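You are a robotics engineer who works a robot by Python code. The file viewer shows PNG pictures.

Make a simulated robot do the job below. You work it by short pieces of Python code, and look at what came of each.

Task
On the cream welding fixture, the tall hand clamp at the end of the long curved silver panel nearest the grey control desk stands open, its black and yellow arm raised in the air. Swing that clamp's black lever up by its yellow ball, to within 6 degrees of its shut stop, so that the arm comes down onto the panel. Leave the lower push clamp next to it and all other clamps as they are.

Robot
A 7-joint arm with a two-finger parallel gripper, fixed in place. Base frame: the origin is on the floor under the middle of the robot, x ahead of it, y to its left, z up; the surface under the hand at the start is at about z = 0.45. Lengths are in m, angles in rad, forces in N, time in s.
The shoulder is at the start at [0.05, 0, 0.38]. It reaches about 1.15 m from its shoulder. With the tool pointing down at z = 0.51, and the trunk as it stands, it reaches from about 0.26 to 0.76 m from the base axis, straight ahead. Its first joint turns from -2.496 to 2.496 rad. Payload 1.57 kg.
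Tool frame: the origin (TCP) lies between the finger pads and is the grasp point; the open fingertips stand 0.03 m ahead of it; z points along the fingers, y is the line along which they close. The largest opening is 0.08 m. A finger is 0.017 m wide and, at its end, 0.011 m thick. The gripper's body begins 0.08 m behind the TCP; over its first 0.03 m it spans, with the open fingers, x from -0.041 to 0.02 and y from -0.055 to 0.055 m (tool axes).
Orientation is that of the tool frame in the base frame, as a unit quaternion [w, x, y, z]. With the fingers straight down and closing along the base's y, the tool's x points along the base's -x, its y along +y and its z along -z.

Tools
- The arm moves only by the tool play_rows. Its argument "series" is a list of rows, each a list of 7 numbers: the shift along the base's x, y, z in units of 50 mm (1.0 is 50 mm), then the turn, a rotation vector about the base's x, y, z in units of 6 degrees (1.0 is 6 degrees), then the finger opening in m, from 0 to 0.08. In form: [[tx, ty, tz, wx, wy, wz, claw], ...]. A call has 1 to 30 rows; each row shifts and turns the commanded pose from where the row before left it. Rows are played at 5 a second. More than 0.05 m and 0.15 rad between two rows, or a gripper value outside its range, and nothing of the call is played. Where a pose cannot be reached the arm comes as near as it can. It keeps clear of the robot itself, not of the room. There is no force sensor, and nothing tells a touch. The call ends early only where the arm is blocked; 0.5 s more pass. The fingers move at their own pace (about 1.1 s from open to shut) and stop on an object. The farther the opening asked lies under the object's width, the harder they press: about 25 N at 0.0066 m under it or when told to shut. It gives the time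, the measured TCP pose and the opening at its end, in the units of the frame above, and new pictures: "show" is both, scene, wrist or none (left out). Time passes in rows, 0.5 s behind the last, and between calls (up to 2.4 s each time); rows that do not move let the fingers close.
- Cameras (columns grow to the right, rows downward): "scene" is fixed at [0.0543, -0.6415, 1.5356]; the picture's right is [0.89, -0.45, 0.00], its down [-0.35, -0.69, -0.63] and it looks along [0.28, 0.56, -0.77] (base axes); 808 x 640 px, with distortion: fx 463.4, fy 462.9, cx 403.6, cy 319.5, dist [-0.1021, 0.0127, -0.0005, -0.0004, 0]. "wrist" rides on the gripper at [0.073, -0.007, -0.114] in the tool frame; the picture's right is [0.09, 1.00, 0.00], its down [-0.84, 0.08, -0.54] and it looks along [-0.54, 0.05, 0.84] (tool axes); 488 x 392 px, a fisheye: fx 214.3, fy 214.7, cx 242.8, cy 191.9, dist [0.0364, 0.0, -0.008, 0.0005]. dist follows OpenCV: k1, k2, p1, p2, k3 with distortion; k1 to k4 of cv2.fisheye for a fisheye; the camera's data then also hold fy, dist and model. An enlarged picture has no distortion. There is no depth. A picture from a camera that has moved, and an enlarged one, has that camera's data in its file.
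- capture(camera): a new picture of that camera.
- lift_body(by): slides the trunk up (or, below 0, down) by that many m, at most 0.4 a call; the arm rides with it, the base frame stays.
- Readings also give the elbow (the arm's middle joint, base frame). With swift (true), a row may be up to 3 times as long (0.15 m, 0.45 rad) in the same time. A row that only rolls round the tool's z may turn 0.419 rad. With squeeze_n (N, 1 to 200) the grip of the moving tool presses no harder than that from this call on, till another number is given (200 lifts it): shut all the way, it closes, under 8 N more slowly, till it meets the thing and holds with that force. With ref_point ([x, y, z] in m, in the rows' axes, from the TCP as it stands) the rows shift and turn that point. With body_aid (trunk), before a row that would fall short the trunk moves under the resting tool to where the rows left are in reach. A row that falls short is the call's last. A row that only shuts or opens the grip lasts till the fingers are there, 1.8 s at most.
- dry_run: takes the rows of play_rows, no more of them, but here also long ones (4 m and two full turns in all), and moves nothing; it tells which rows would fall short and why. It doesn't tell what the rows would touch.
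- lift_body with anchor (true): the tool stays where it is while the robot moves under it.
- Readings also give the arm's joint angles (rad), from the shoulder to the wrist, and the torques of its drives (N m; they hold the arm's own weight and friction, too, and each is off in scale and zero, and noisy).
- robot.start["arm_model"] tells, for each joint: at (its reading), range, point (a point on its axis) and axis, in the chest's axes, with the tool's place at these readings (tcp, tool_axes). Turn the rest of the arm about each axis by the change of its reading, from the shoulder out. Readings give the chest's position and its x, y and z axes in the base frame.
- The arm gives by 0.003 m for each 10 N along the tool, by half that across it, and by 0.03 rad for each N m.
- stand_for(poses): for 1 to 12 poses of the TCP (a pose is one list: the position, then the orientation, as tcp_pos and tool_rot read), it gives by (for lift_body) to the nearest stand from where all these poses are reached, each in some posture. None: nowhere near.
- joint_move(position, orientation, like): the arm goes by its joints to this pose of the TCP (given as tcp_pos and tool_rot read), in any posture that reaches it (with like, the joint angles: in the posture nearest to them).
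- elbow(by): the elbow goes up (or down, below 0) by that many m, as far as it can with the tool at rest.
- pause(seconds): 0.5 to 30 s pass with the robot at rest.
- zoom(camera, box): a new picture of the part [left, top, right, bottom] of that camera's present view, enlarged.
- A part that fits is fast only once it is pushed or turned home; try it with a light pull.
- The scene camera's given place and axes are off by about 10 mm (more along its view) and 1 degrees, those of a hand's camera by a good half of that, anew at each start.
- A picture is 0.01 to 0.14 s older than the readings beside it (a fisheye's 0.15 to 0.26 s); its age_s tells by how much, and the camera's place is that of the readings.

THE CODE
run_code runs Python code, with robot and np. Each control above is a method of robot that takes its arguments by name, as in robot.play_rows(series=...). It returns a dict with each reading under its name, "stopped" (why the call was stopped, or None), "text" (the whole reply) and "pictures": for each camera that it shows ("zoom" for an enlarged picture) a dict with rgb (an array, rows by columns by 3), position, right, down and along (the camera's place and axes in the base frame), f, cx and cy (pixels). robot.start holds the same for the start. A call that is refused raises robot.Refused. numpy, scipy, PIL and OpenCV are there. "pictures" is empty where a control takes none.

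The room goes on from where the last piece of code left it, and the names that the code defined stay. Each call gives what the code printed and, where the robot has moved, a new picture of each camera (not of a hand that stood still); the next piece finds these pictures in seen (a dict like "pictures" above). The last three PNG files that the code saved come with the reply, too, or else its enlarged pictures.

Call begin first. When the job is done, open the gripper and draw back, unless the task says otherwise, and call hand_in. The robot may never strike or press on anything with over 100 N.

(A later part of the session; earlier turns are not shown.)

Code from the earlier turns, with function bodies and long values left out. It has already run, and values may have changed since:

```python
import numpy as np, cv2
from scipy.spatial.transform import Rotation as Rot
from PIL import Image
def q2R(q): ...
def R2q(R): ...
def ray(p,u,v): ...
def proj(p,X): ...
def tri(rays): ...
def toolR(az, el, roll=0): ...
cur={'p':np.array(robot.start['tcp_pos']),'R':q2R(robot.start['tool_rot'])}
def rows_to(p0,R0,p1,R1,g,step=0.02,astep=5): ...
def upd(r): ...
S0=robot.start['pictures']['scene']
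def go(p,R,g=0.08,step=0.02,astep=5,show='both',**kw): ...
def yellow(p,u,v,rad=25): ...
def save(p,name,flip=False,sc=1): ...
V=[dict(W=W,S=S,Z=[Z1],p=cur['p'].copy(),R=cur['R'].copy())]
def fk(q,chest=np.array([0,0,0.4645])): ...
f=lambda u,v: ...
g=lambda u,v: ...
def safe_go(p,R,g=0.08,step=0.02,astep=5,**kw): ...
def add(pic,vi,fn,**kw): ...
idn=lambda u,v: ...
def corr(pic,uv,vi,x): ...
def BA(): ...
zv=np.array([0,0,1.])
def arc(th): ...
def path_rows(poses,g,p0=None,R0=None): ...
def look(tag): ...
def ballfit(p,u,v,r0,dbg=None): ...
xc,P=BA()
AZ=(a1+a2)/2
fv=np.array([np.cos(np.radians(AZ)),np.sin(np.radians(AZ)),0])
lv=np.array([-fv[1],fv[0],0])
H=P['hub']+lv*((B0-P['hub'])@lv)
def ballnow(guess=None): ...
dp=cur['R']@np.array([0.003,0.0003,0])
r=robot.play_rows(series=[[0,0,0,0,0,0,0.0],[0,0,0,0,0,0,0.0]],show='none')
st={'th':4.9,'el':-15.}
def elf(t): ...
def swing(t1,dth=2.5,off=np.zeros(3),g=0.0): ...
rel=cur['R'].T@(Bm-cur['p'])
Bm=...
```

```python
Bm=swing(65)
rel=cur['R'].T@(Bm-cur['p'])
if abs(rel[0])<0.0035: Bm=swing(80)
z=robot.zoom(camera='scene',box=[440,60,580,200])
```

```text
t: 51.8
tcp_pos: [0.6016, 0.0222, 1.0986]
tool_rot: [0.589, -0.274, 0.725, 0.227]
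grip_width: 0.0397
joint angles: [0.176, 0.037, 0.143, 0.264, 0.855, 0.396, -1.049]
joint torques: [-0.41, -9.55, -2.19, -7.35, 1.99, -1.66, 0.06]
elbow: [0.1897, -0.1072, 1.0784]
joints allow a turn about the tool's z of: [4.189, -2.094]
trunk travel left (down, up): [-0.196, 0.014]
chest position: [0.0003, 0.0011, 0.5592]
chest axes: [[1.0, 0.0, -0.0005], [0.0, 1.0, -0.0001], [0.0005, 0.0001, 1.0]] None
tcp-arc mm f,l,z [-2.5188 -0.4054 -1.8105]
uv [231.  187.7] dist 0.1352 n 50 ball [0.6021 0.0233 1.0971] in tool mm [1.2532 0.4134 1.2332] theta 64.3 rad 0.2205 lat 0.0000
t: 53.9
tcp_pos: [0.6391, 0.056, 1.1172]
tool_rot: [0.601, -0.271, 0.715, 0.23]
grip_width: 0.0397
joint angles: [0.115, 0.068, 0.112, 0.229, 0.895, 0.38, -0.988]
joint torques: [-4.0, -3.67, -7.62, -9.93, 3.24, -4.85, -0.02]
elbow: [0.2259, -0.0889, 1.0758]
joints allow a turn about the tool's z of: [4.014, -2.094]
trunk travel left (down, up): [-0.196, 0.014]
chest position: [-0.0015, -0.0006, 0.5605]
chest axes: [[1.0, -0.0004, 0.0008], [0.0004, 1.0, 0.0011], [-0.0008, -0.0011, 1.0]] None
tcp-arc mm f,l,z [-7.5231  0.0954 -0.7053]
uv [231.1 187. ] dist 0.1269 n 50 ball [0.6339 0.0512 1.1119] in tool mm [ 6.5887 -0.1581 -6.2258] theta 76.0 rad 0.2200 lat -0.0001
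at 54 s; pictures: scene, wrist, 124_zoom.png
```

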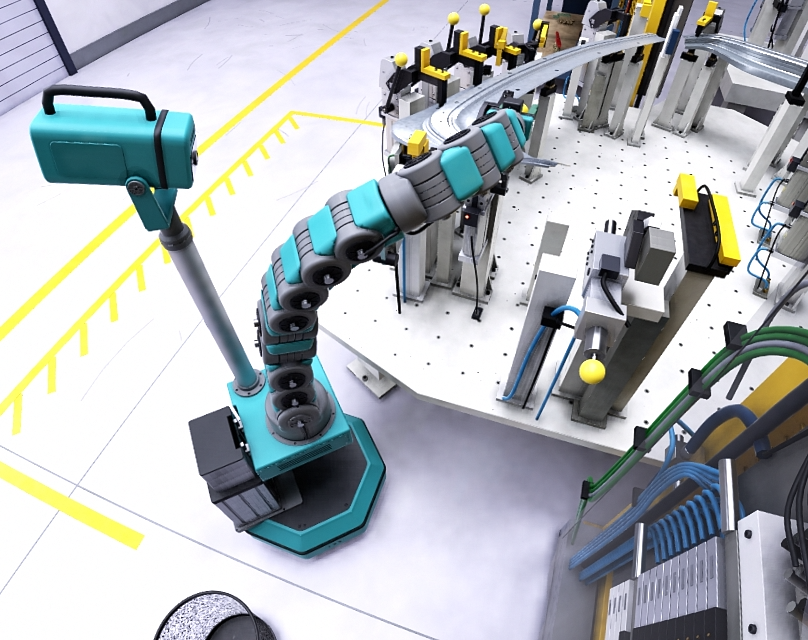

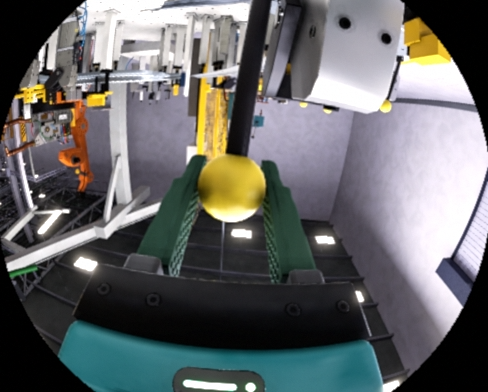

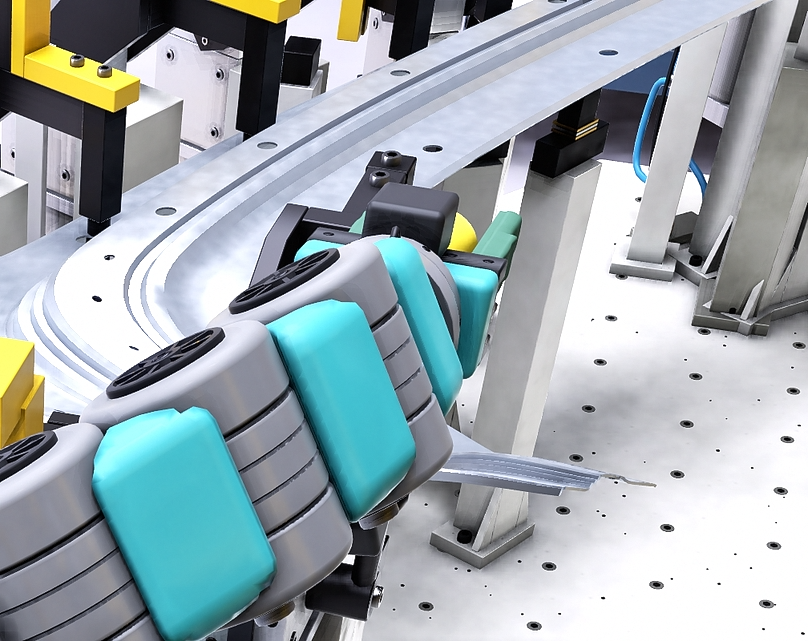

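```python
z=robot.zoom(camera='scene',box=[440,170,520,250]);save(z['pictures']['zoom'],'a.png')
z=robot.zoom(camera='wrist',box=[160,0,400,240]);save(z['pictures']['zoom'],'b.png',True,1.5)
z=robot.zoom(camera='wrist',box=[170,130,290,250]);save(z['pictures']['zoom'],'c.png',False,1.5)
Bm=ballnow();print(cur['r']['text'])
```

```text
uv [231.2 187. ] dist 0.1269 n 50 ball [0.6339 0.0512 1.1119] in tool mm [ 6.602  -0.1284 -6.2339] theta 76.0 rad 0.2200 lat -0.0001
t: 54.9
tcp_pos: [0.6393, 0.0561, 1.1173]
tool_rot: [0.602, -0.271, 0.716, 0.23]
grip_width: 0.0395
joint angles: [0.115, 0.068, 0.112, 0.23, 0.895, 0.38, -0.986]
joint torques: [-4.35, -3.38, -7.9, -7.88, 3.2, -5.07, -0.03]
elbow: [0.2257, -0.0875, 1.0752]
trunk travel left (down, up): [-0.196, 0.014]
chest position: [-0.0014, -0.0005, 0.5605]
chest axes: [[1.0, -0.0001, 0.0009], [0.0001, 1.0, 0.0012], [-0.0009, -0.0012, 1.0]]
at 55 s; pictures: scene, wrist, a.png, b.png, c.png
```

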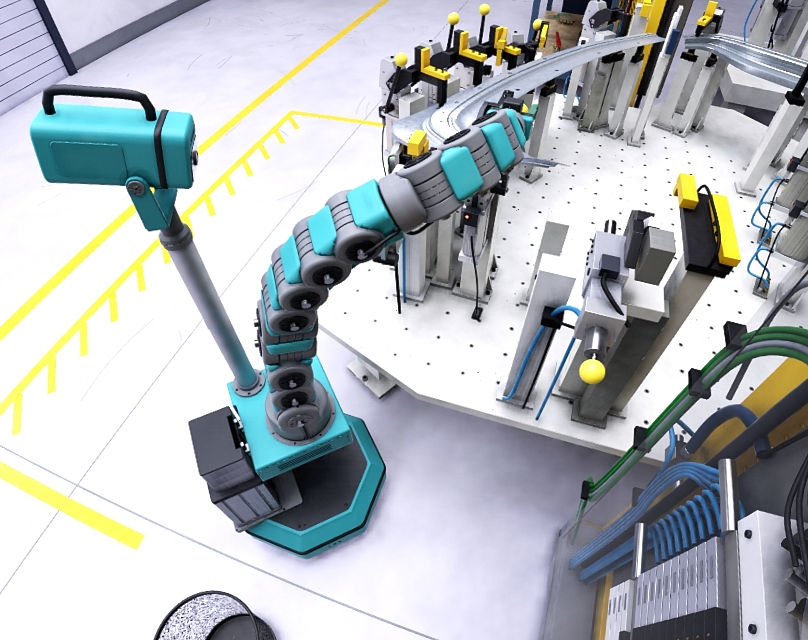

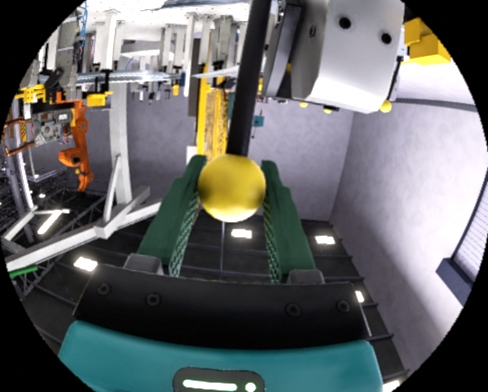

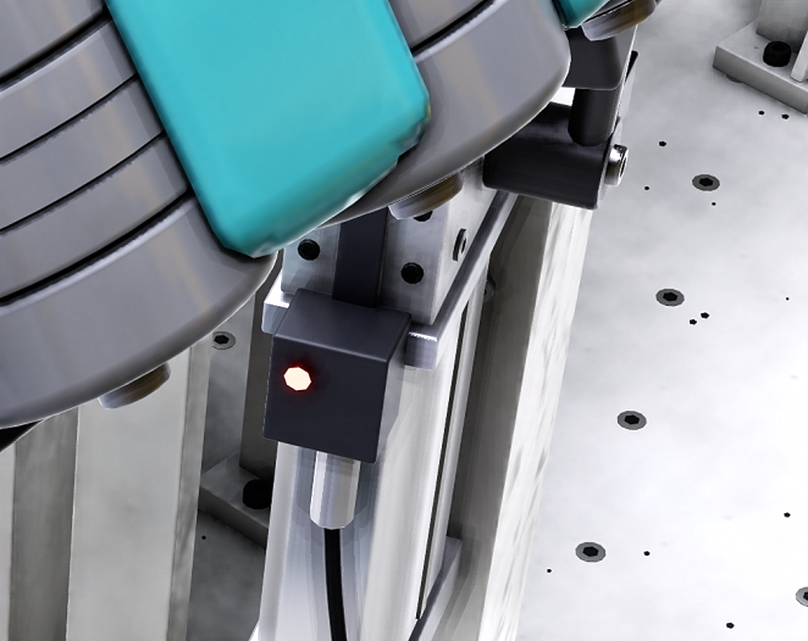

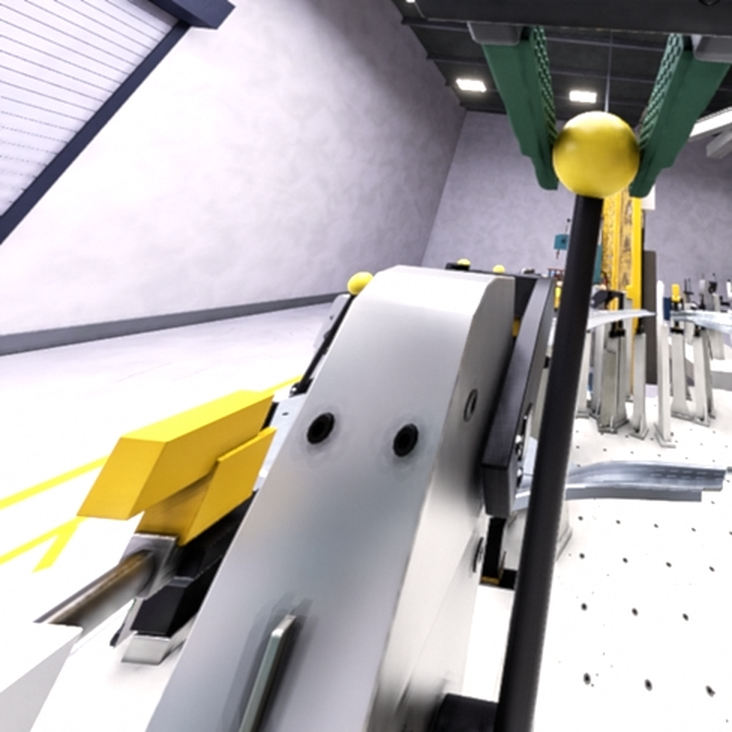

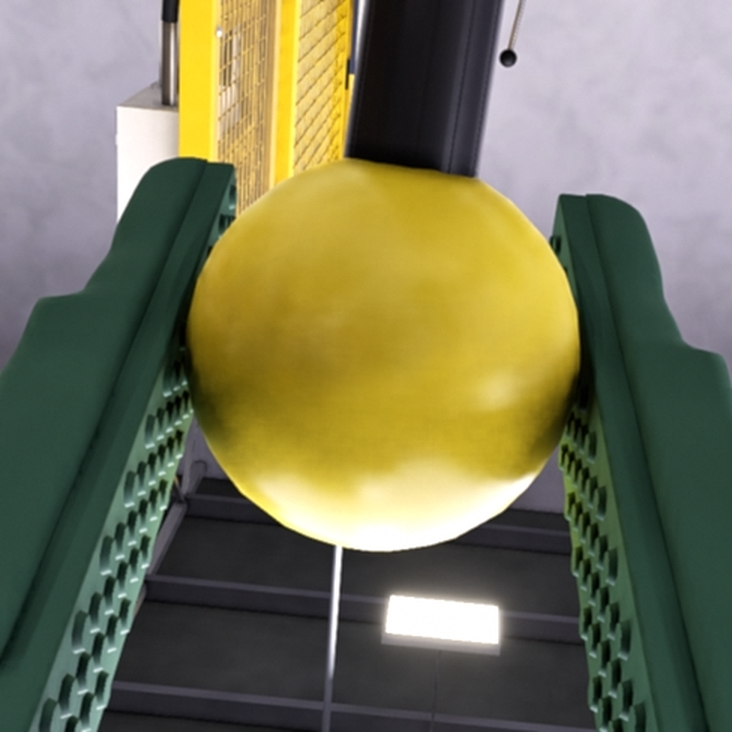

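```python
dp=-0.005*fv
r=robot.play_rows(series=[[*map(float,dp/0.05),0,0,0,0.0],[0,0,0,0,0,0,0.0],[0,0,0,0,0,0,0.065]],show='none');upd(r);print(r['text'])
Bm=ballnow(Bm)
r=robot.pause(seconds=2)
Bm=ballnow(Bm)
```

```text
t: 57.1
tcp_pos: [0.6396, 0.0565, 1.1146]
tool_rot: [0.601, -0.271, 0.716, 0.231]
grip_width: 0.0651
joint angles: [0.113, 0.066, 0.113, 0.23, 0.895, 0.38, -0.988]
joint torques: [1.18, -12.34, -0.76, -3.28, 1.38, -0.73, -0.01]
elbow: [0.2253, -0.0849, 1.0755]
joints allow a turn about the tool's z of: [4.014, -2.094]
trunk travel left (down, up): [-0.196, 0.014]
chest position: [-0.0002, -0.0, 0.5593]
chest axes: [[1.0, 0.0, -0.0011], [0.0, 1.0, -0.0005], [0.0011, 0.0005, 1.0]]
uv [230.6 189.5] dist 0.1240 n 46 ball [0.6326 0.0496 1.1111] in tool mm [ 6.6385 -1.3766 -8.8298] theta 75.4 rad 0.2198 lat -0.0004
uv [230.5 189.4] dist 0.1241 n 47 ball [0.6328 0.0497 1.1111] in tool mm [ 6.5184 -1.4846 -8.6882] theta 75.5 rad 0.2197 lat -0.0004
at 60 s; pictures: scene, wrist
```

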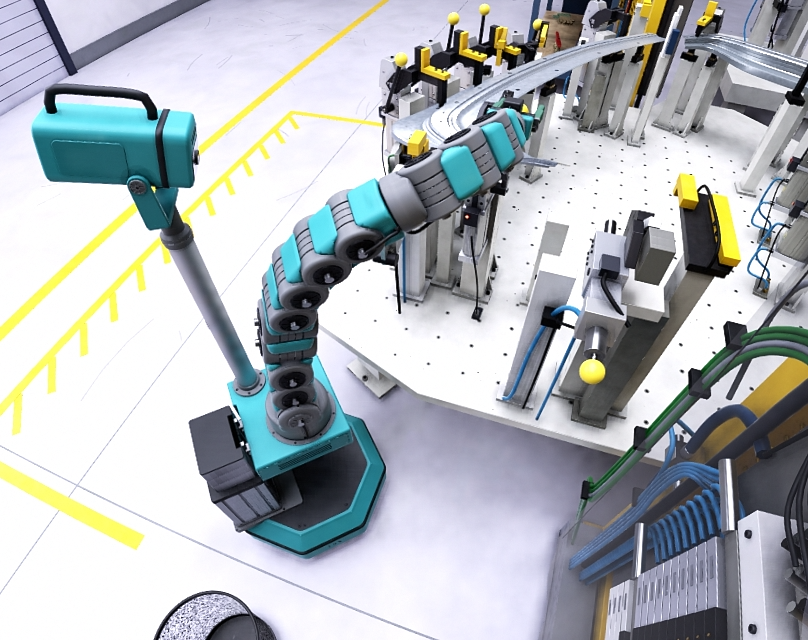

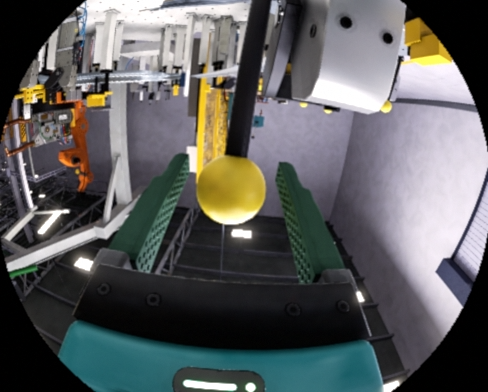

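```python
R=cur['R'];Bshut=Bm.copy()
r=safe_go(cur['p']-0.09*R[:,2],R,g=0.08,step=0.012,show='none')
Bm=ballnow(Bshut)
r=safe_go([0.58,-0.14,1.10],toolR(40,-15),show='none')
z=robot.zoom(camera='scene',box=[450,70,560,190]);save(z['pictures']['zoom'],'a.png')
for p,az,el,ro in [([0.72,-0.05,1.07],45,-10,-60),([0.74,-0.04,1.06],45,-10,-60),([0.76,-0.04,1.06],40,-8,-60),([0.76,-0.04,1.06],40,-8,0),([0.74,-0.02,1.06],55,-8,-60),([0.78,-0.03,1.05],30,-5,-70)]:
    rows=rows_to(cur['p'],cur['R'],p,toolR(az,el,ro),0.08,0.03,8)
    print(p,az,el,ro,robot.dry_run(series=rows)['text'])
```

```text
t: 62.2
tcp_pos: [0.5717, -0.0028, 1.1326]
tool_rot: [0.603, -0.27, 0.715, 0.231]
grip_width: 0.0801
joint angles: [0.241, 0.03, 0.15, 0.246, 0.881, 0.428, -1.014]
joint torques: [0.43, -10.06, -1.49, -4.13, 1.56, -0.51, 0.03]
elbow: [0.1665, -0.1204, 1.0855]
joints allow a turn about the tool's z of: [4.014, -2.094]
trunk travel left (down, up): [-0.196, 0.014]
chest position: [0.0016, 0.0006, 0.5607]
chest axes: [[1.0, 0.0, -0.0007], [0.0, 1.0, -0.0003], [0.0007, 0.0003, 1.0]]
uv [234.8 137.5] dist 0.2076 n 56 ball [0.6336 0.05   1.1117] in tool mm [ 7.0014 -1.8276 83.6606] theta 75.7 rad 0.2201 lat -0.0007
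t: 65.3
tcp_pos: [0.5796, -0.1401, 1.0972]
tool_rot: [0.572, -0.27, 0.746, 0.207]
grip_width: 0.0801
joint angles: [0.326, 0.108, 0.225, 0.147, 0.782, 0.541, -1.0]
joint torques: [0.45, -12.28, -3.28, -4.21, 1.71, -0.44, -0.07]
elbow: [0.1998, -0.1954, 1.0577]
joints allow a turn about the tool's z of: [4.014, -2.094]
trunk travel left (down, up): [-0.196, 0.014]
chest position: [0.0017, 0.0002, 0.5607]
chest axes: [[1.0, 0.0, -0.0009], [0.0, 1.0, 0.0003], [0.0009, -0.0003, 1.0]]
[0.72, -0.05, 1.07] 45 -10 -60 every row is in reach
[0.74, -0.04, 1.06] 45 -10 -60 every row is in reach
[0.76, -0.04, 1.06] 40 -8 -60 every row is in reach
[0.76, -0.04, 1.06] 40 -8 0 every row is in reach
[0.74, -0.02, 1.06] 55 -8 -60 every row is in reach
[0.78, -0.03, 1.05] 30 -5 -70 every row is in reach
at 65 s; pictures: scene, wrist, a.png
```

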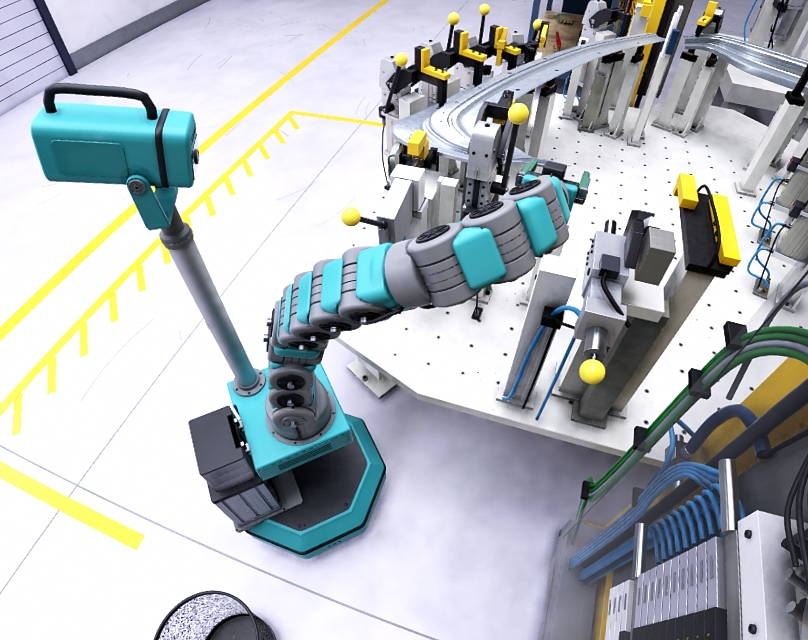

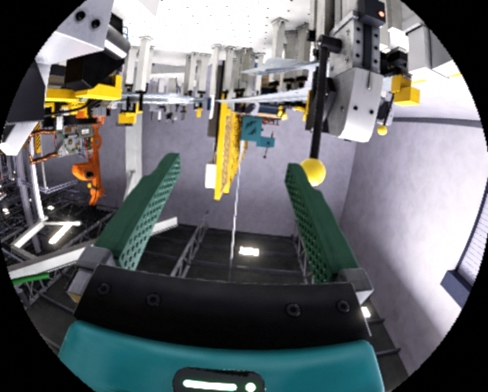

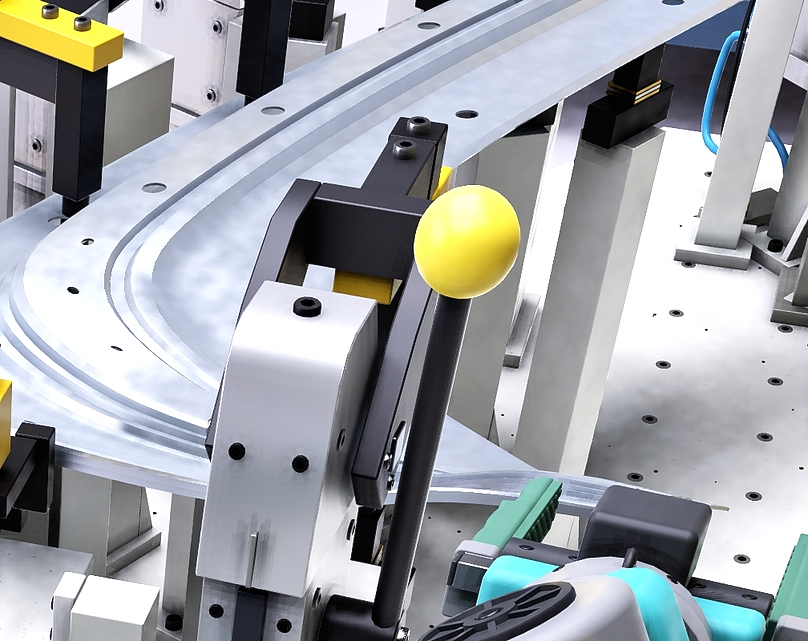

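```python
r=safe_go([0.66,-0.07,1.10],toolR(45,-10,-80),astep=7,show='none')
if r: r=safe_go([0.75,-0.01,1.07],toolR(45,-10,-80),show='none')
robot.pause(seconds=0.5)
W=robot.capture(camera='wrist')['pictures']['wrist']
u,v=proj(W,0.66*fv-0.33*lv+0.97*zv);print(u,v)
Zh=robot.zoom(camera='wrist',box=[int(u-70),int(v-70),int(u+70),int(v+70)])['pictures']['zoom']
Image.fromarray(Zh['rgb']).rotate(-90).resize((976,976),Image.LANCZOS).save('a.png')
```

```text
t: 68.2
tcp_pos: [0.6624, -0.0689, 1.1014]
tool_rot: [-0.611, 0.681, -0.353, 0.194]
grip_width: 0.0801
joint angles: [0.03, 0.161, 0.267, 0.084, 0.77, 0.52, -2.358]
joint torques: [1.02, -12.3, -4.24, -3.99, 1.57, -0.49, -0.07]
elbow: [0.2898, -0.17, 1.0255]
joints allow a turn about the tool's z of: [5.411, -1.222]
trunk travel left (down, up): [-0.196, 0.014]
chest position: [0.002, 0.0004, 0.5607]
chest axes: [[1.0, 0.0, -0.0014], [0.0, 1.0, 0.0], [0.0014, 0.0, 1.0]]
t: 69.9
tcp_pos: [0.7499, -0.0113, 1.0697]
tool_rot: [-0.613, 0.68, -0.353, 0.192]
grip_width: 0.0801
joint angles: [-0.012, 0.23, 0.22, 0.044, 0.869, 0.489, -2.316]
joint torques: [0.17, -15.43, -3.07, -6.29, 1.5, -0.38, -0.05]
elbow: [0.3723, -0.137, 0.9929]
joints allow a turn about the tool's z of: [5.236, -1.047]
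trunk travel left (down, up): [-0.196, 0.014]
chest position: [0.0016, -0.0001, 0.5618]
chest axes: [[1.0, 0.0, -0.0022], [0.0, 1.0, -0.0002], [0.0022, 0.0002, 1.0]]
300.6155489720635 232.02389692954534
at 70 s; pictures: scene, wrist, a.png
```

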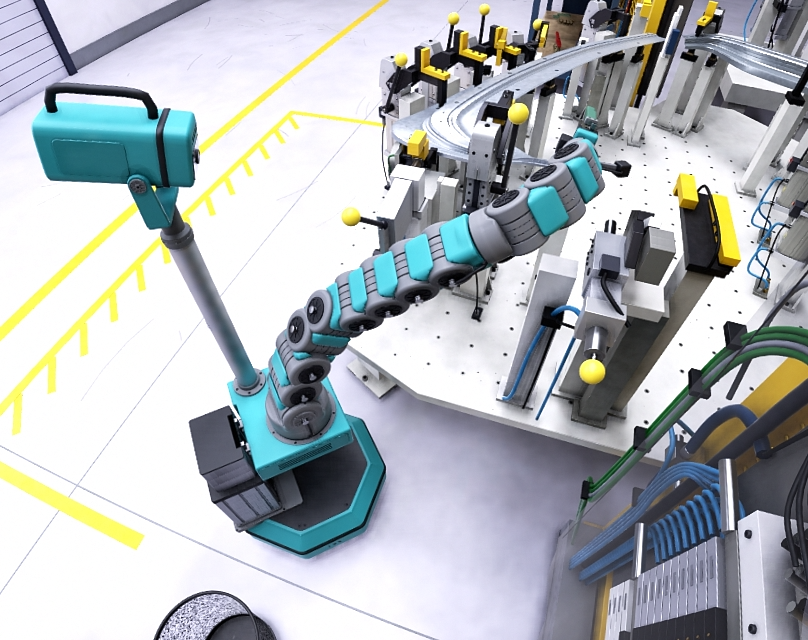

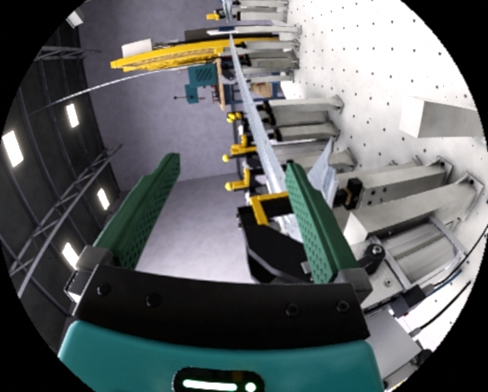

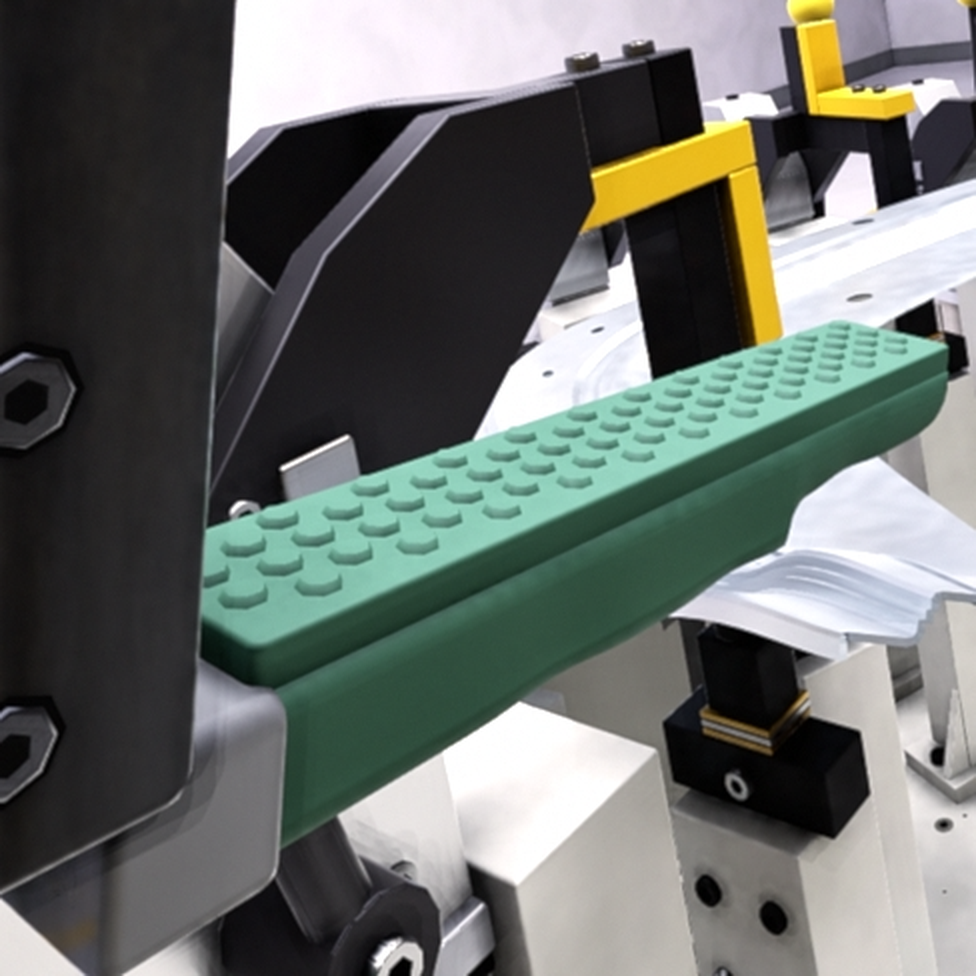

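```python
r=robot.play_rows(series=[[0,0,0,0,0,0,0.005]],show='none');upd(r)
robot.pause(seconds=0.5)
W=robot.capture(camera='wrist')['pictures']['wrist']
Zh=robot.zoom(camera='wrist',box=[int(u-70),int(v-70),int(u+70),int(v+70)])['pictures']['zoom']
Image.fromarray(Zh['rgb']).rotate(-90).resize((976,976),Image.LANCZOS).save('a.png')
Zi=robot.zoom(camera='wrist',box=[275,160,355,240])['pictures']['zoom']
Image.fromarray(Zi['rgb']).rotate(-90).resize((976,976),Image.LANCZOS).save('b.png')
```

```text
at 72 s; pictures: scene, wrist, a.png, b.png
```

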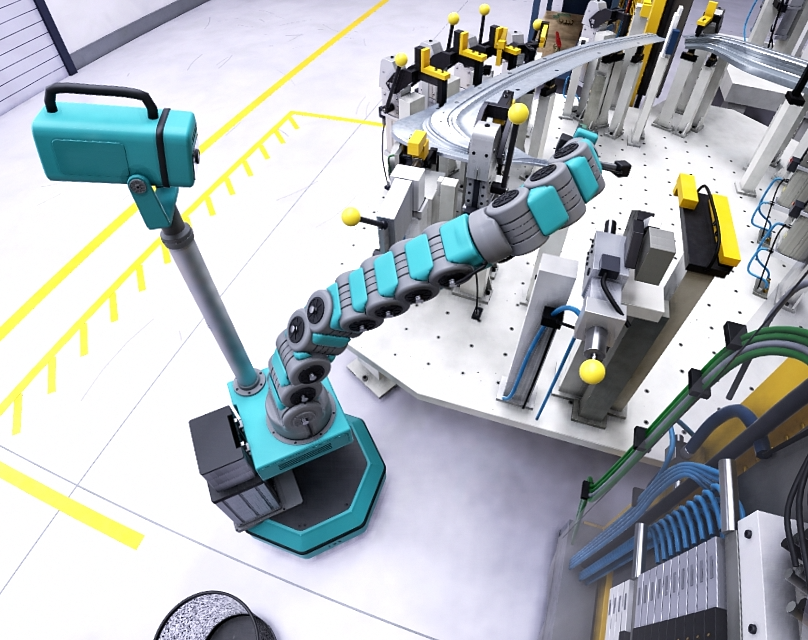

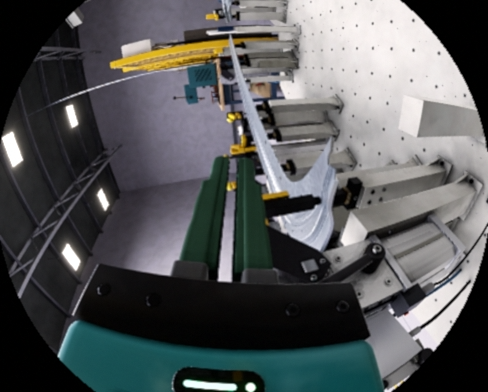

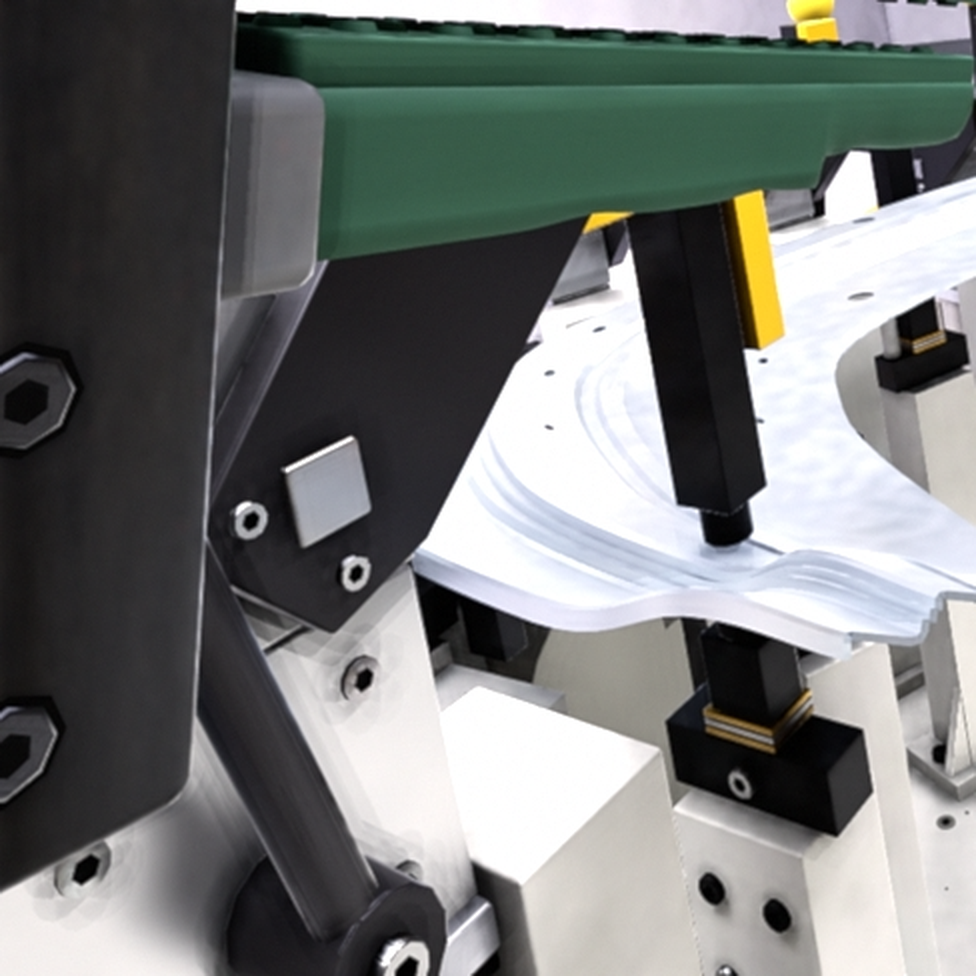

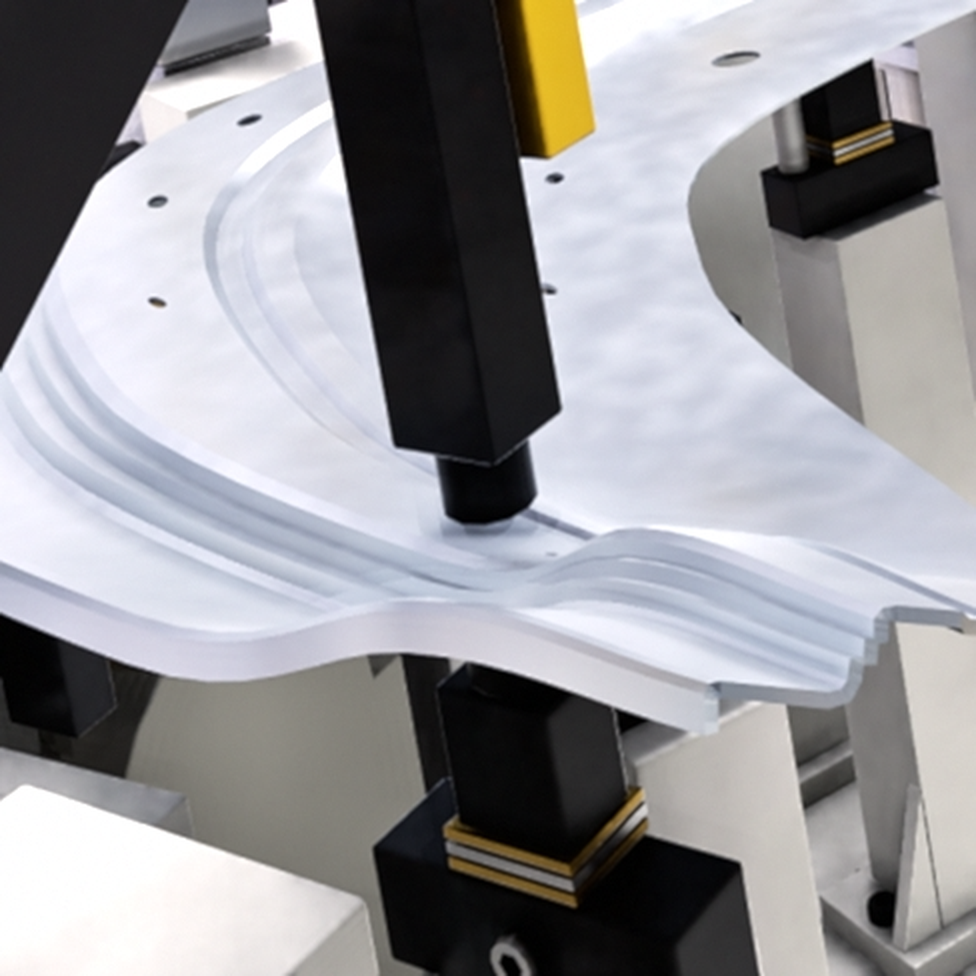

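```python
import os
print(sorted(os.listdir('.'))[-60:])
Rv=cur['R']
def cray(pic,uv):
    o,d=ray(pic,*uv);return o+Rv@xc[:3],Rot.from_rotvec(Rv@xc[3:6]).apply(d)
def unrot(x,y): # shown (976 px, turned clockwise) -> zoom pixel
    x=(x+.5)/2-.5;y=(y+.5)/2-.5;return (y,487-x)
def edge_tilt(pic,a,b):
    n=np.cross(cray(pic,unrot(*a))[1],cray(pic,unrot(*b))[1]);d=np.cross(n,lv);d*=np.sign(d[2]);return np.degrees(np.arctan2(d@fv,d[2]))
print('post',edge_tilt(Zh,(626,215),(677,503)),edge_tilt(Zh,(722,205),(766,485)),edge_tilt(Zh,(762,192),(784,335)))
print('body edge',edge_tilt(Zh,(413,575),(474,895)),'support',edge_tilt(Zh,(862,732),(885,960)))
def onl(pic,xy,l):
    o,d=cray(pic,unrot(*xy));X=o+d*(l-o@lv)/(d@lv);return np.array([X@fv,X[2]])
lc=(P['hL']+P['hR'])@lv/2;print(lc)
piv=onl(Zh,(327,492),lc-0.044);print('pivot',piv,'hub',onl(Zh,(405,968),P['hub']@lv),H@fv)
for k in('s1','s2'):print(k,P[k]@fv,P[k]@lv,P[k][2])
def sproj(X):
    Rs=Rot.from_rotvec(xc[9:12]);return proj(S0,S0['position']+Rs.inv().apply(X-S0['position']-xc[6:9]))
for a in (0,10,15,20,25,30,45,50,55,60,65,70,75,80,85,90,95):
    out=[]
    for k in('s1','s2'):
        d=np.array([P[k]@fv,P[k][2]])-piv;t=np.radians(a);d=np.array([d[0]*np.cos(t)+d[1]*np.sin(t),-d[0]*np.sin(t)+d[1]*np.cos(t)])+piv
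        out.append(sproj(d[0]*fv+(P[k]@lv)*lv+d[1]*zv).round(1))
    print(a,out)
```

```text
['.link', '.mark', '.new', '.shown', 'a.png', 'b.png', 'c.png', 'now.json', 'pics', 'printed.txt']
post 0.4381934732602182 1.4403805433590209 1.4660559123945556
body edge 1.0537840610871618 support 6.230944051270523
-0.31480135603032816
pivot [0.5752 0.9842] hub [0.5603 0.8972] 0.5622464614518953
s1 0.5063930652257456 -0.3147316335281566 1.1198368442838817
s2 0.504724458530809 -0.3152200051297436 1.1456674132314437
0 [array([486.1, 103.9]), array([487.5,  91.5])]
10 [array([489.9,  94.2]), array([492. ,  80.9])]
15 [array([491.7,  90.1]), array([494.1,  76.6])]
20 [array([493.5,  86.6]), array([496.1,  73. ])]
25 [array([495.2,  83.6]), array([498. ,  70.2])]
30 [array([496.9,  81.3]), array([499.8,  68. ])]
45 [array([501. ,  77.9]), array([504.4,  65.9])]
50 [array([502.2,  77.9]), array([505.5,  66.6])]
55 [array([503.2,  78.6]), array([506.6,  67.9])]
60 [array([504. ,  79.7]), array([507.4,  69.7])]
65 [array([504.7,  81.4]), array([508.1,  72.2])]
70 [array([505.3,  83.5]), array([508.6,  75.1])]
75 [array([505.7,  86.1]), array([508.9,  78.6])]
80 [array([506. ,  89.1]), array([509.1,  82.4])]
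85 [array([506.1,  92.4]), array([509.1,  86.7])]
90 [array([506.1,  96.1]), array([509. ,  91.3])]
95 [array([506. , 100.2]), array([508.7,  96.2])]
at 72 s; pictures: none, as the robot has not moved
```

```python
r=safe_go([0.66,-0.07,1.10],toolR(45,-10,-80),g=0.08,show='none')
if r: r=safe_go([0.56,-0.14,1.10],toolR(40,-15,0),astep=7,show='none')
if r: r=safe_go([0.40,-0.17,1.0],toolR(AZ,-15,0),show='none')
Bm=ballnow(Bshut)
z=robot.zoom(camera='scene',box=[335,40,575,260]);save(z['pictures']['zoom'],'a.png')
S=robot.capture(camera='scene')['pictures']['scene']
for nm,uv in dict(push=(351,216),right=(592,371),f1=(401,60),f2=(453,18),f3=(485,9)).items():
    print(nm,np.round(yellow(S,*uv),1),np.round(yellow(V[0]['S'],*uv),1))
print(sorted(os.listdir('pics')))
```

```text
t: 73.9
tcp_pos: [0.6615, -0.0711, 1.1007]
tool_rot: [-0.614, 0.679, -0.354, 0.192]
grip_width: 0.0797
joint angles: [0.035, 0.155, 0.269, 0.094, 0.77, 0.515, -2.368]
joint torques: [0.38, -15.4, -4.78, -3.03, 1.77, -0.7, -0.01]
elbow: [0.2862, -0.1723, 1.0267]
joints allow a turn about the tool's z of: [5.411, -1.222]
trunk travel left (down, up): [-0.196, 0.014]
chest position: [0.0012, -0.0003, 0.5618]
chest axes: [[1.0, 0.0, -0.0015], [0.0, 1.0, 0.0001], [0.0015, -0.0001, 1.0]]
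t: 76.7
tcp_pos: [0.5565, -0.1385, 1.0984]
tool_rot: [0.573, -0.268, 0.746, 0.208]
grip_width: 0.0797
joint angles: [0.312, 0.082, 0.244, 0.169, 0.723, 0.532, -1.016]
joint torques: [0.22, -12.59, -4.18, -1.93, 1.81, -0.87, -0.01]
elbow: [0.175, -0.1901, 1.0589]
joints allow a turn about the tool's z of: [4.014, -2.094]
trunk travel left (down, up): [-0.196, 0.014]
chest position: [0.0004, -0.0011, 0.5615]
chest axes: [[1.0, 0.0, -0.0006], [0.0, 1.0, 0.0003], [0.0006, -0.0003, 1.0]]
t: 79.8
tcp_pos: [0.4028, -0.1692, 1.0011]
tool_rot: [0.568, -0.283, 0.743, 0.214]
grip_width: 0.0797
joint angles: [0.616, -0.03, 0.382, 0.332, 0.503, 0.529, -1.307]
joint torques: [0.51, -8.88, -4.13, -3.21, 1.99, -0.25, -0.04]
elbow: [0.015, -0.2085, 1.0229]
joints allow a turn about the tool's z of: [4.538, -2.618]
trunk travel left (down, up): [-0.196, 0.014]
chest position: [-0.001, 0.0001, 0.5604]
chest axes: [[1.0, 0.0, 0.0003], [0.0, 1.0, 0.0004], [-0.0003, -0.0004, 1.0]]
uv [234.9 196.5] dist 0.4757 n 79 ball [0.6357 0.0515 1.1116] in tool mm [-191.023    10.2295  280.4457] theta 76.4 rad 0.2194 lat -0.0010
push [350.3 216.1   9.4] [350.4 216.3   9.4]
right [591.8 371.   12.8] [591.8 371.1  12.8]
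f1 [400.6  59.4   6.4] [400.7  59.4   6.4]
f2 [453.   18.2   5.5] [453.   18.2   5.5]
f3 [484.1   9.3   5.3] [484.2   9.3   5.2]
['000_scene.json', '000_scene.png', '000_wrist.json', '000_wrist.png', '001_scene.json', '001_scene.png', '001_wrist.json', '001_wrist.png', '002_zoom.json', '002_zoom.png', '003_zoom.json', '003_zoom.png', '004_zoom.json', '004_zoom.png', '005_zoom.json', '005_zoom.png', '006_zoom.json', '006_zoom.png', '007_zoom.json', '007_zoom.png', '012_scene.json', '012_scene.png', '012_wrist.json', '012_wrist.png', '014_scene.json', '014_scene.png', '014_wrist.json', '014_wrist.png', '015_scene.json', '015_scene.png', '015_wrist.json', '015_wrist.png', '016_zoom.json', '016_zoom.png', '017_zoom.json', '017_zoom.png', '019_scene.json', '019_scene.png', '019_wrist.json', '019_wrist.png', '020_scene.json', '020_scene.png', '020_wrist.json', '020_wrist.png', '021_zoom.json', '021_zoom.png', '022_zoom.json', '022_zoom.png', '023_zoom.json', '023_zoom.png', '030_scene.json', '030_scene.png', '030_wrist.json', '030_wrist.png', '034_scene.json', '034_scene.png', '034_wrist.json', '034_wrist.png', '035_zoom.json', '035_zoom.png', '036_zoom.json', '036_zoom.png', '043_scene.json', '043_scene.png', '043_wrist.json', '043_wrist.png', '051_scene.json', '051_scene.png', '051_wrist.json', '051_wrist.png', '052_zoom.json', '052_zoom.png', '053_zoom.json', '053_zoom.png', '055_scene.json', '055_scene.png', '055_wrist.json', '055_wrist.png', '057_wrist.json', '057_wrist.png', '058_zoom.json', '058_zoom.png', '059_scene.json', '059_scene.png', '059_wrist.json', '059_wrist.png', '065_scene.json', '065_scene.png', '065_wrist.json', '065_wrist.png', '071_scene.json', '071_scene.png', '071_wrist.json', '071_wrist.png', '074_scene.json', '074_scene.png', '074_wrist.json', '074_wrist.png',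 '078_wrist.json', '078_wrist.png', '082_wrist.json', '082_wrist.png', '086_wrist.json', '086_wrist.png', '087_scene.json', '087_scene.png', '087_wrist.json', '087_wrist.png', '093_wrist.json', '093_wrist.png', '094_scene.json', '094_scene.png', '094_wrist.json', '094_wrist.png', '097_wrist.json', '097_wrist.png', '100_wrist.json', '100_wrist.png', '101_scene.json', '101_scene.png', '101_wrist.json', '101_wrist.png', '105_wrist.json', '105_wrist.png', '106_scene.json', '106_scene.png', '106_wrist.json', '106_wrist.png', '110_wrist.json', '110_wrist.png', '114_wrist.json', '114_wrist.png', '115_scene.json', '115_scene.png', '115_wrist.json', '115_wrist.png', '119_wrist.json', '119_wrist.png', '123_wrist.json', '123_wrist.png', '124_zoom.json', '124_zoom.png', '125_scene.json', '125_scene.png', '125_wrist.json', '125_wrist.png', '126_zoom.json', '126_zoom.png', '127_zoom.json', '127_zoom.png', '128_zoom.json', '128_zoom.png', '130_wrist.json', '130_wrist.png', '131_scene.json', '131_scene.png', '131_wrist.json', '131_wrist.png', '134_wrist.json', '134_wrist.png', '137_wrist.json', '137_wrist.png', '138_scene.json', '138_scene.png', '138_wrist.json', '138_wrist.png', '142_wrist.json', '142_wrist.png', '145_zoom.json', '145_zoom.png', '152_scene.json', '152_scene.png', '152_wrist.json', '152_wrist.png', '158_wrist.json', '158_wrist.png', '159_zoom.json', '159_zoom.png', '160_scene.json', '160_scene.png', '160_wrist.json', '160_wrist.png', '163_wrist.json', '163_wrist.png', '164_zoom.json', '164_zoom.png', '165_zoom.json', '165_zoom.png', '166_scene.json', '166_scene.png', '166_wrist.json', '166_wrist.png', '174_wrist.json', '174_wrist.png', '175_zoom.json', '175_zoom.png', '176_scene.json', '176_scene.png']
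at 80 s; pictures: scene, wrist, a.png
```

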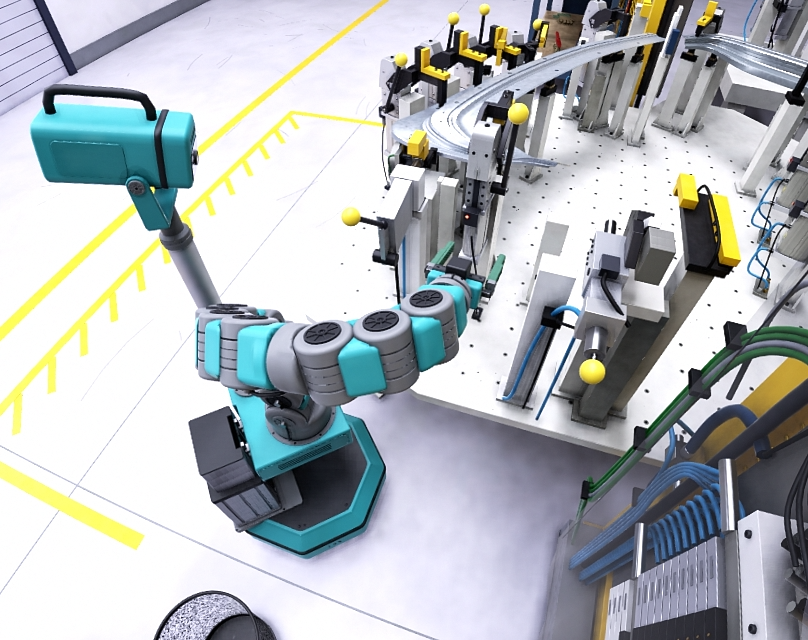

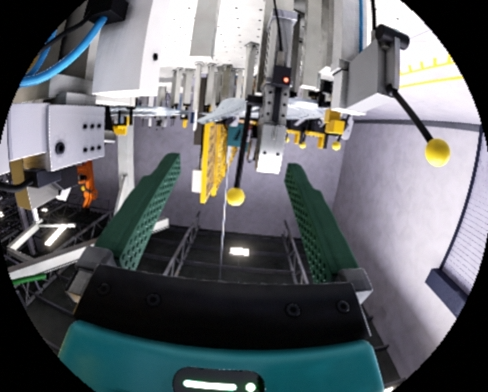

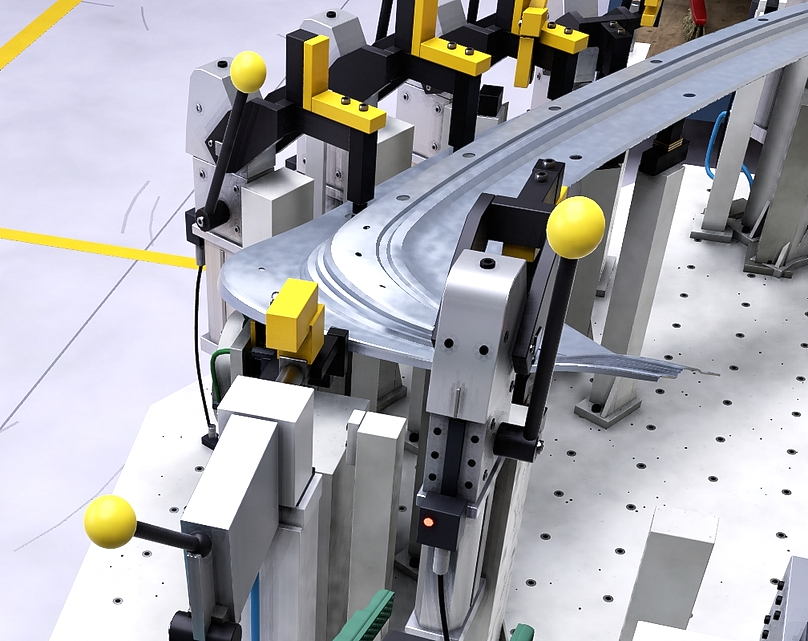

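```python
from PIL import ImageDraw
tiles=[]
for fn in('101_scene','106_scene','115_scene','176_scene'):
    im=Image.open('pics/%s.png'%fn).convert('RGB').crop((475,50,530,125)).resize((385,525),Image.LANCZOS);dr=ImageDraw.Draw(im)
    for a in {'101_scene':[0],'106_scene':[18.1],'115_scene':[58],'176_scene':[92]}[fn]:
        for k in('s1','s2'):
            d=np.array([P[k]@fv,P[k][2]])-piv;t=np.radians(a);d=np.array([d[0]*np.cos(t)+d[1]*np.sin(t),-d[0]*np.sin(t)+d[1]*np.cos(t)])+piv
            x,y=(sproj(d[0]*fv+(P[k]@lv)*lv+d[1]*zv)+.5-[475,50])*7;dr.ellipse([x-3,y-3,x+3,y+3],fill=(255,0,0))
    tiles.append(np.array(im))
Image.fromarray(np.hstack(tiles)).save('a.png')
```

```text
at 80 s; pictures: a.png
```

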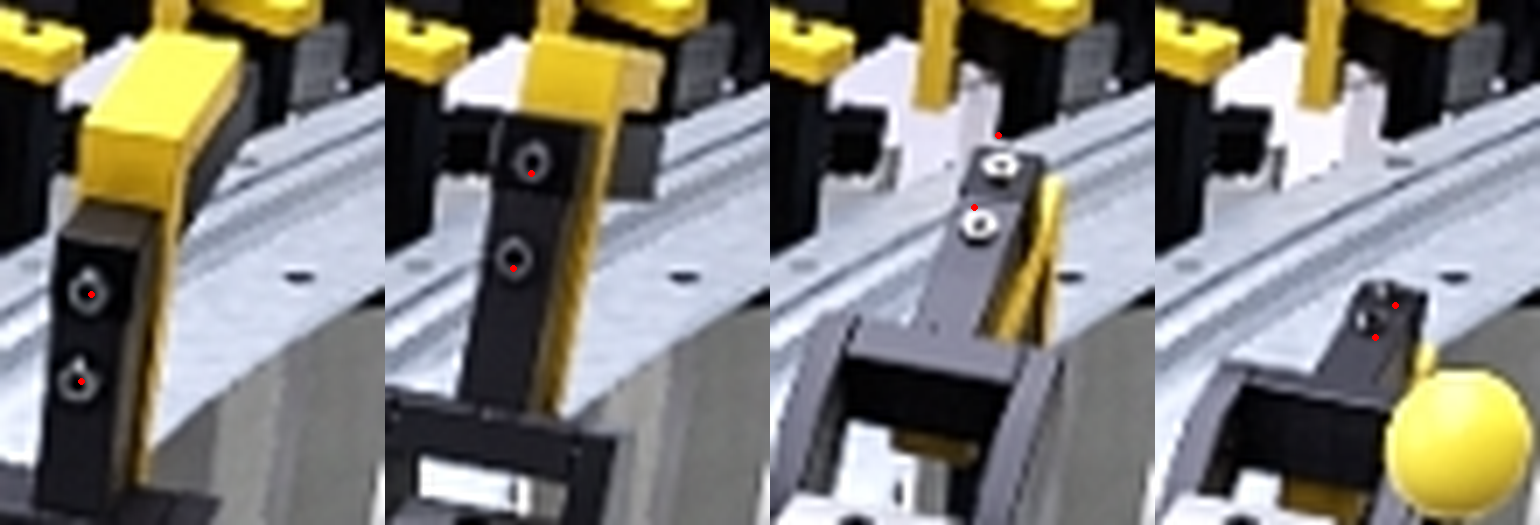

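```python
Bs=np.array([0.6332,0.0500,1.1115])
Rp=toolR(AZ,5)
def scball():
    Z=robot.zoom(camera='scene',box=[490,85,550,145])['pictures']['zoom']
    u,v=proj(Z,ray(S0,518.5,112.5)[0]+ray(S0,518.5,112.5)[1])
    uv,dist,n=ballfit(Z,u,v,110)
    o,d=ray(Z,*uv);o=o+xc[6:9];d=Rot.from_rotvec(xc[9:12]).apply(d)
    # nearest point of the lever's circle to this ray
    ts=np.arange(60,110,0.02);e=[np.linalg.norm(np.cross(arc(t)-o,d)) for t in ts];i=int(np.argmin(e))
    print('scene uv',np.round(uv,1),'n',n,'dist %.3f'%dist,'theta %.2f'%ts[i],'miss %.4f'%e[i]);return Z,uv
Z0,uv0=scball()
r=safe_go(Bs-0.16*Rp[:,2],Rp,g=0.0,show='none')
if r: r=safe_go(Bs-0.06*Rp[:,2],Rp,g=0.0,step=0.012,show='none')
Bm=ballnow(Bs);Z,uv=scball();save(Z,'a.png')
```

```text
scene uv [382.6 313.1] n 85 dist 1.002 theta 74.64 miss 0.0001
t: 82.8
tcp_pos: [0.514, -0.0547, 1.0953]
tool_rot: [0.688, -0.242, 0.632, 0.262]
grip_width: 0.0
joint angles: [0.216, -0.049, 0.375, 0.368, 0.771, 0.337, -1.368]
joint torques: [0.97, -7.81, -3.93, -4.19, 1.44, -0.1, -0.04]
elbow: [0.0956, -0.192, 1.0245]
joints allow a turn about the tool's z of: [4.538, -2.269]
trunk travel left (down, up): [-0.196, 0.014]
chest position: [-0.0007, 0.0003, 0.5602]
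chest axes: [[1.0, 0.0, -0.0001], [0.0, 1.0, 0.0001], [0.0001, -0.0001, 1.0]]
t: 85.7
tcp_pos: [0.5893, 0.0105, 1.1075]
tool_rot: [0.69, -0.238, 0.631, 0.261]
grip_width: 0.0
joint angles: [0.021, -0.014, 0.305, 0.346, 0.897, 0.283, -1.388]
joint torques: [0.83, -9.44, -3.6, -4.28, 1.3, -0.2, -0.01]
elbow: [0.162, -0.1578, 1.0412]
joints allow a turn about the tool's z of: [4.538, -2.967]
trunk travel left (down, up): [-0.196, 0.014]
chest position: [-0.0005, 0.0004, 0.5602]
chest axes: [[1.0, 0.0, -0.0006], [0.0, 1.0, -0.0002], [0.0006, 0.0002, 1.0]]
uv [236.6 153.3] dist 0.1850 n 47 ball [0.6306 0.0496 1.1099] in tool mm [ 3.7027  3.6679 58.5184] theta 75.0 rad 0.2189 lat 0.0009
scene uv [382.6 312.5] n 69 dist 1.005 theta 74.68 miss 0.0001
at 86 s; pictures: scene, wrist, a.png
```

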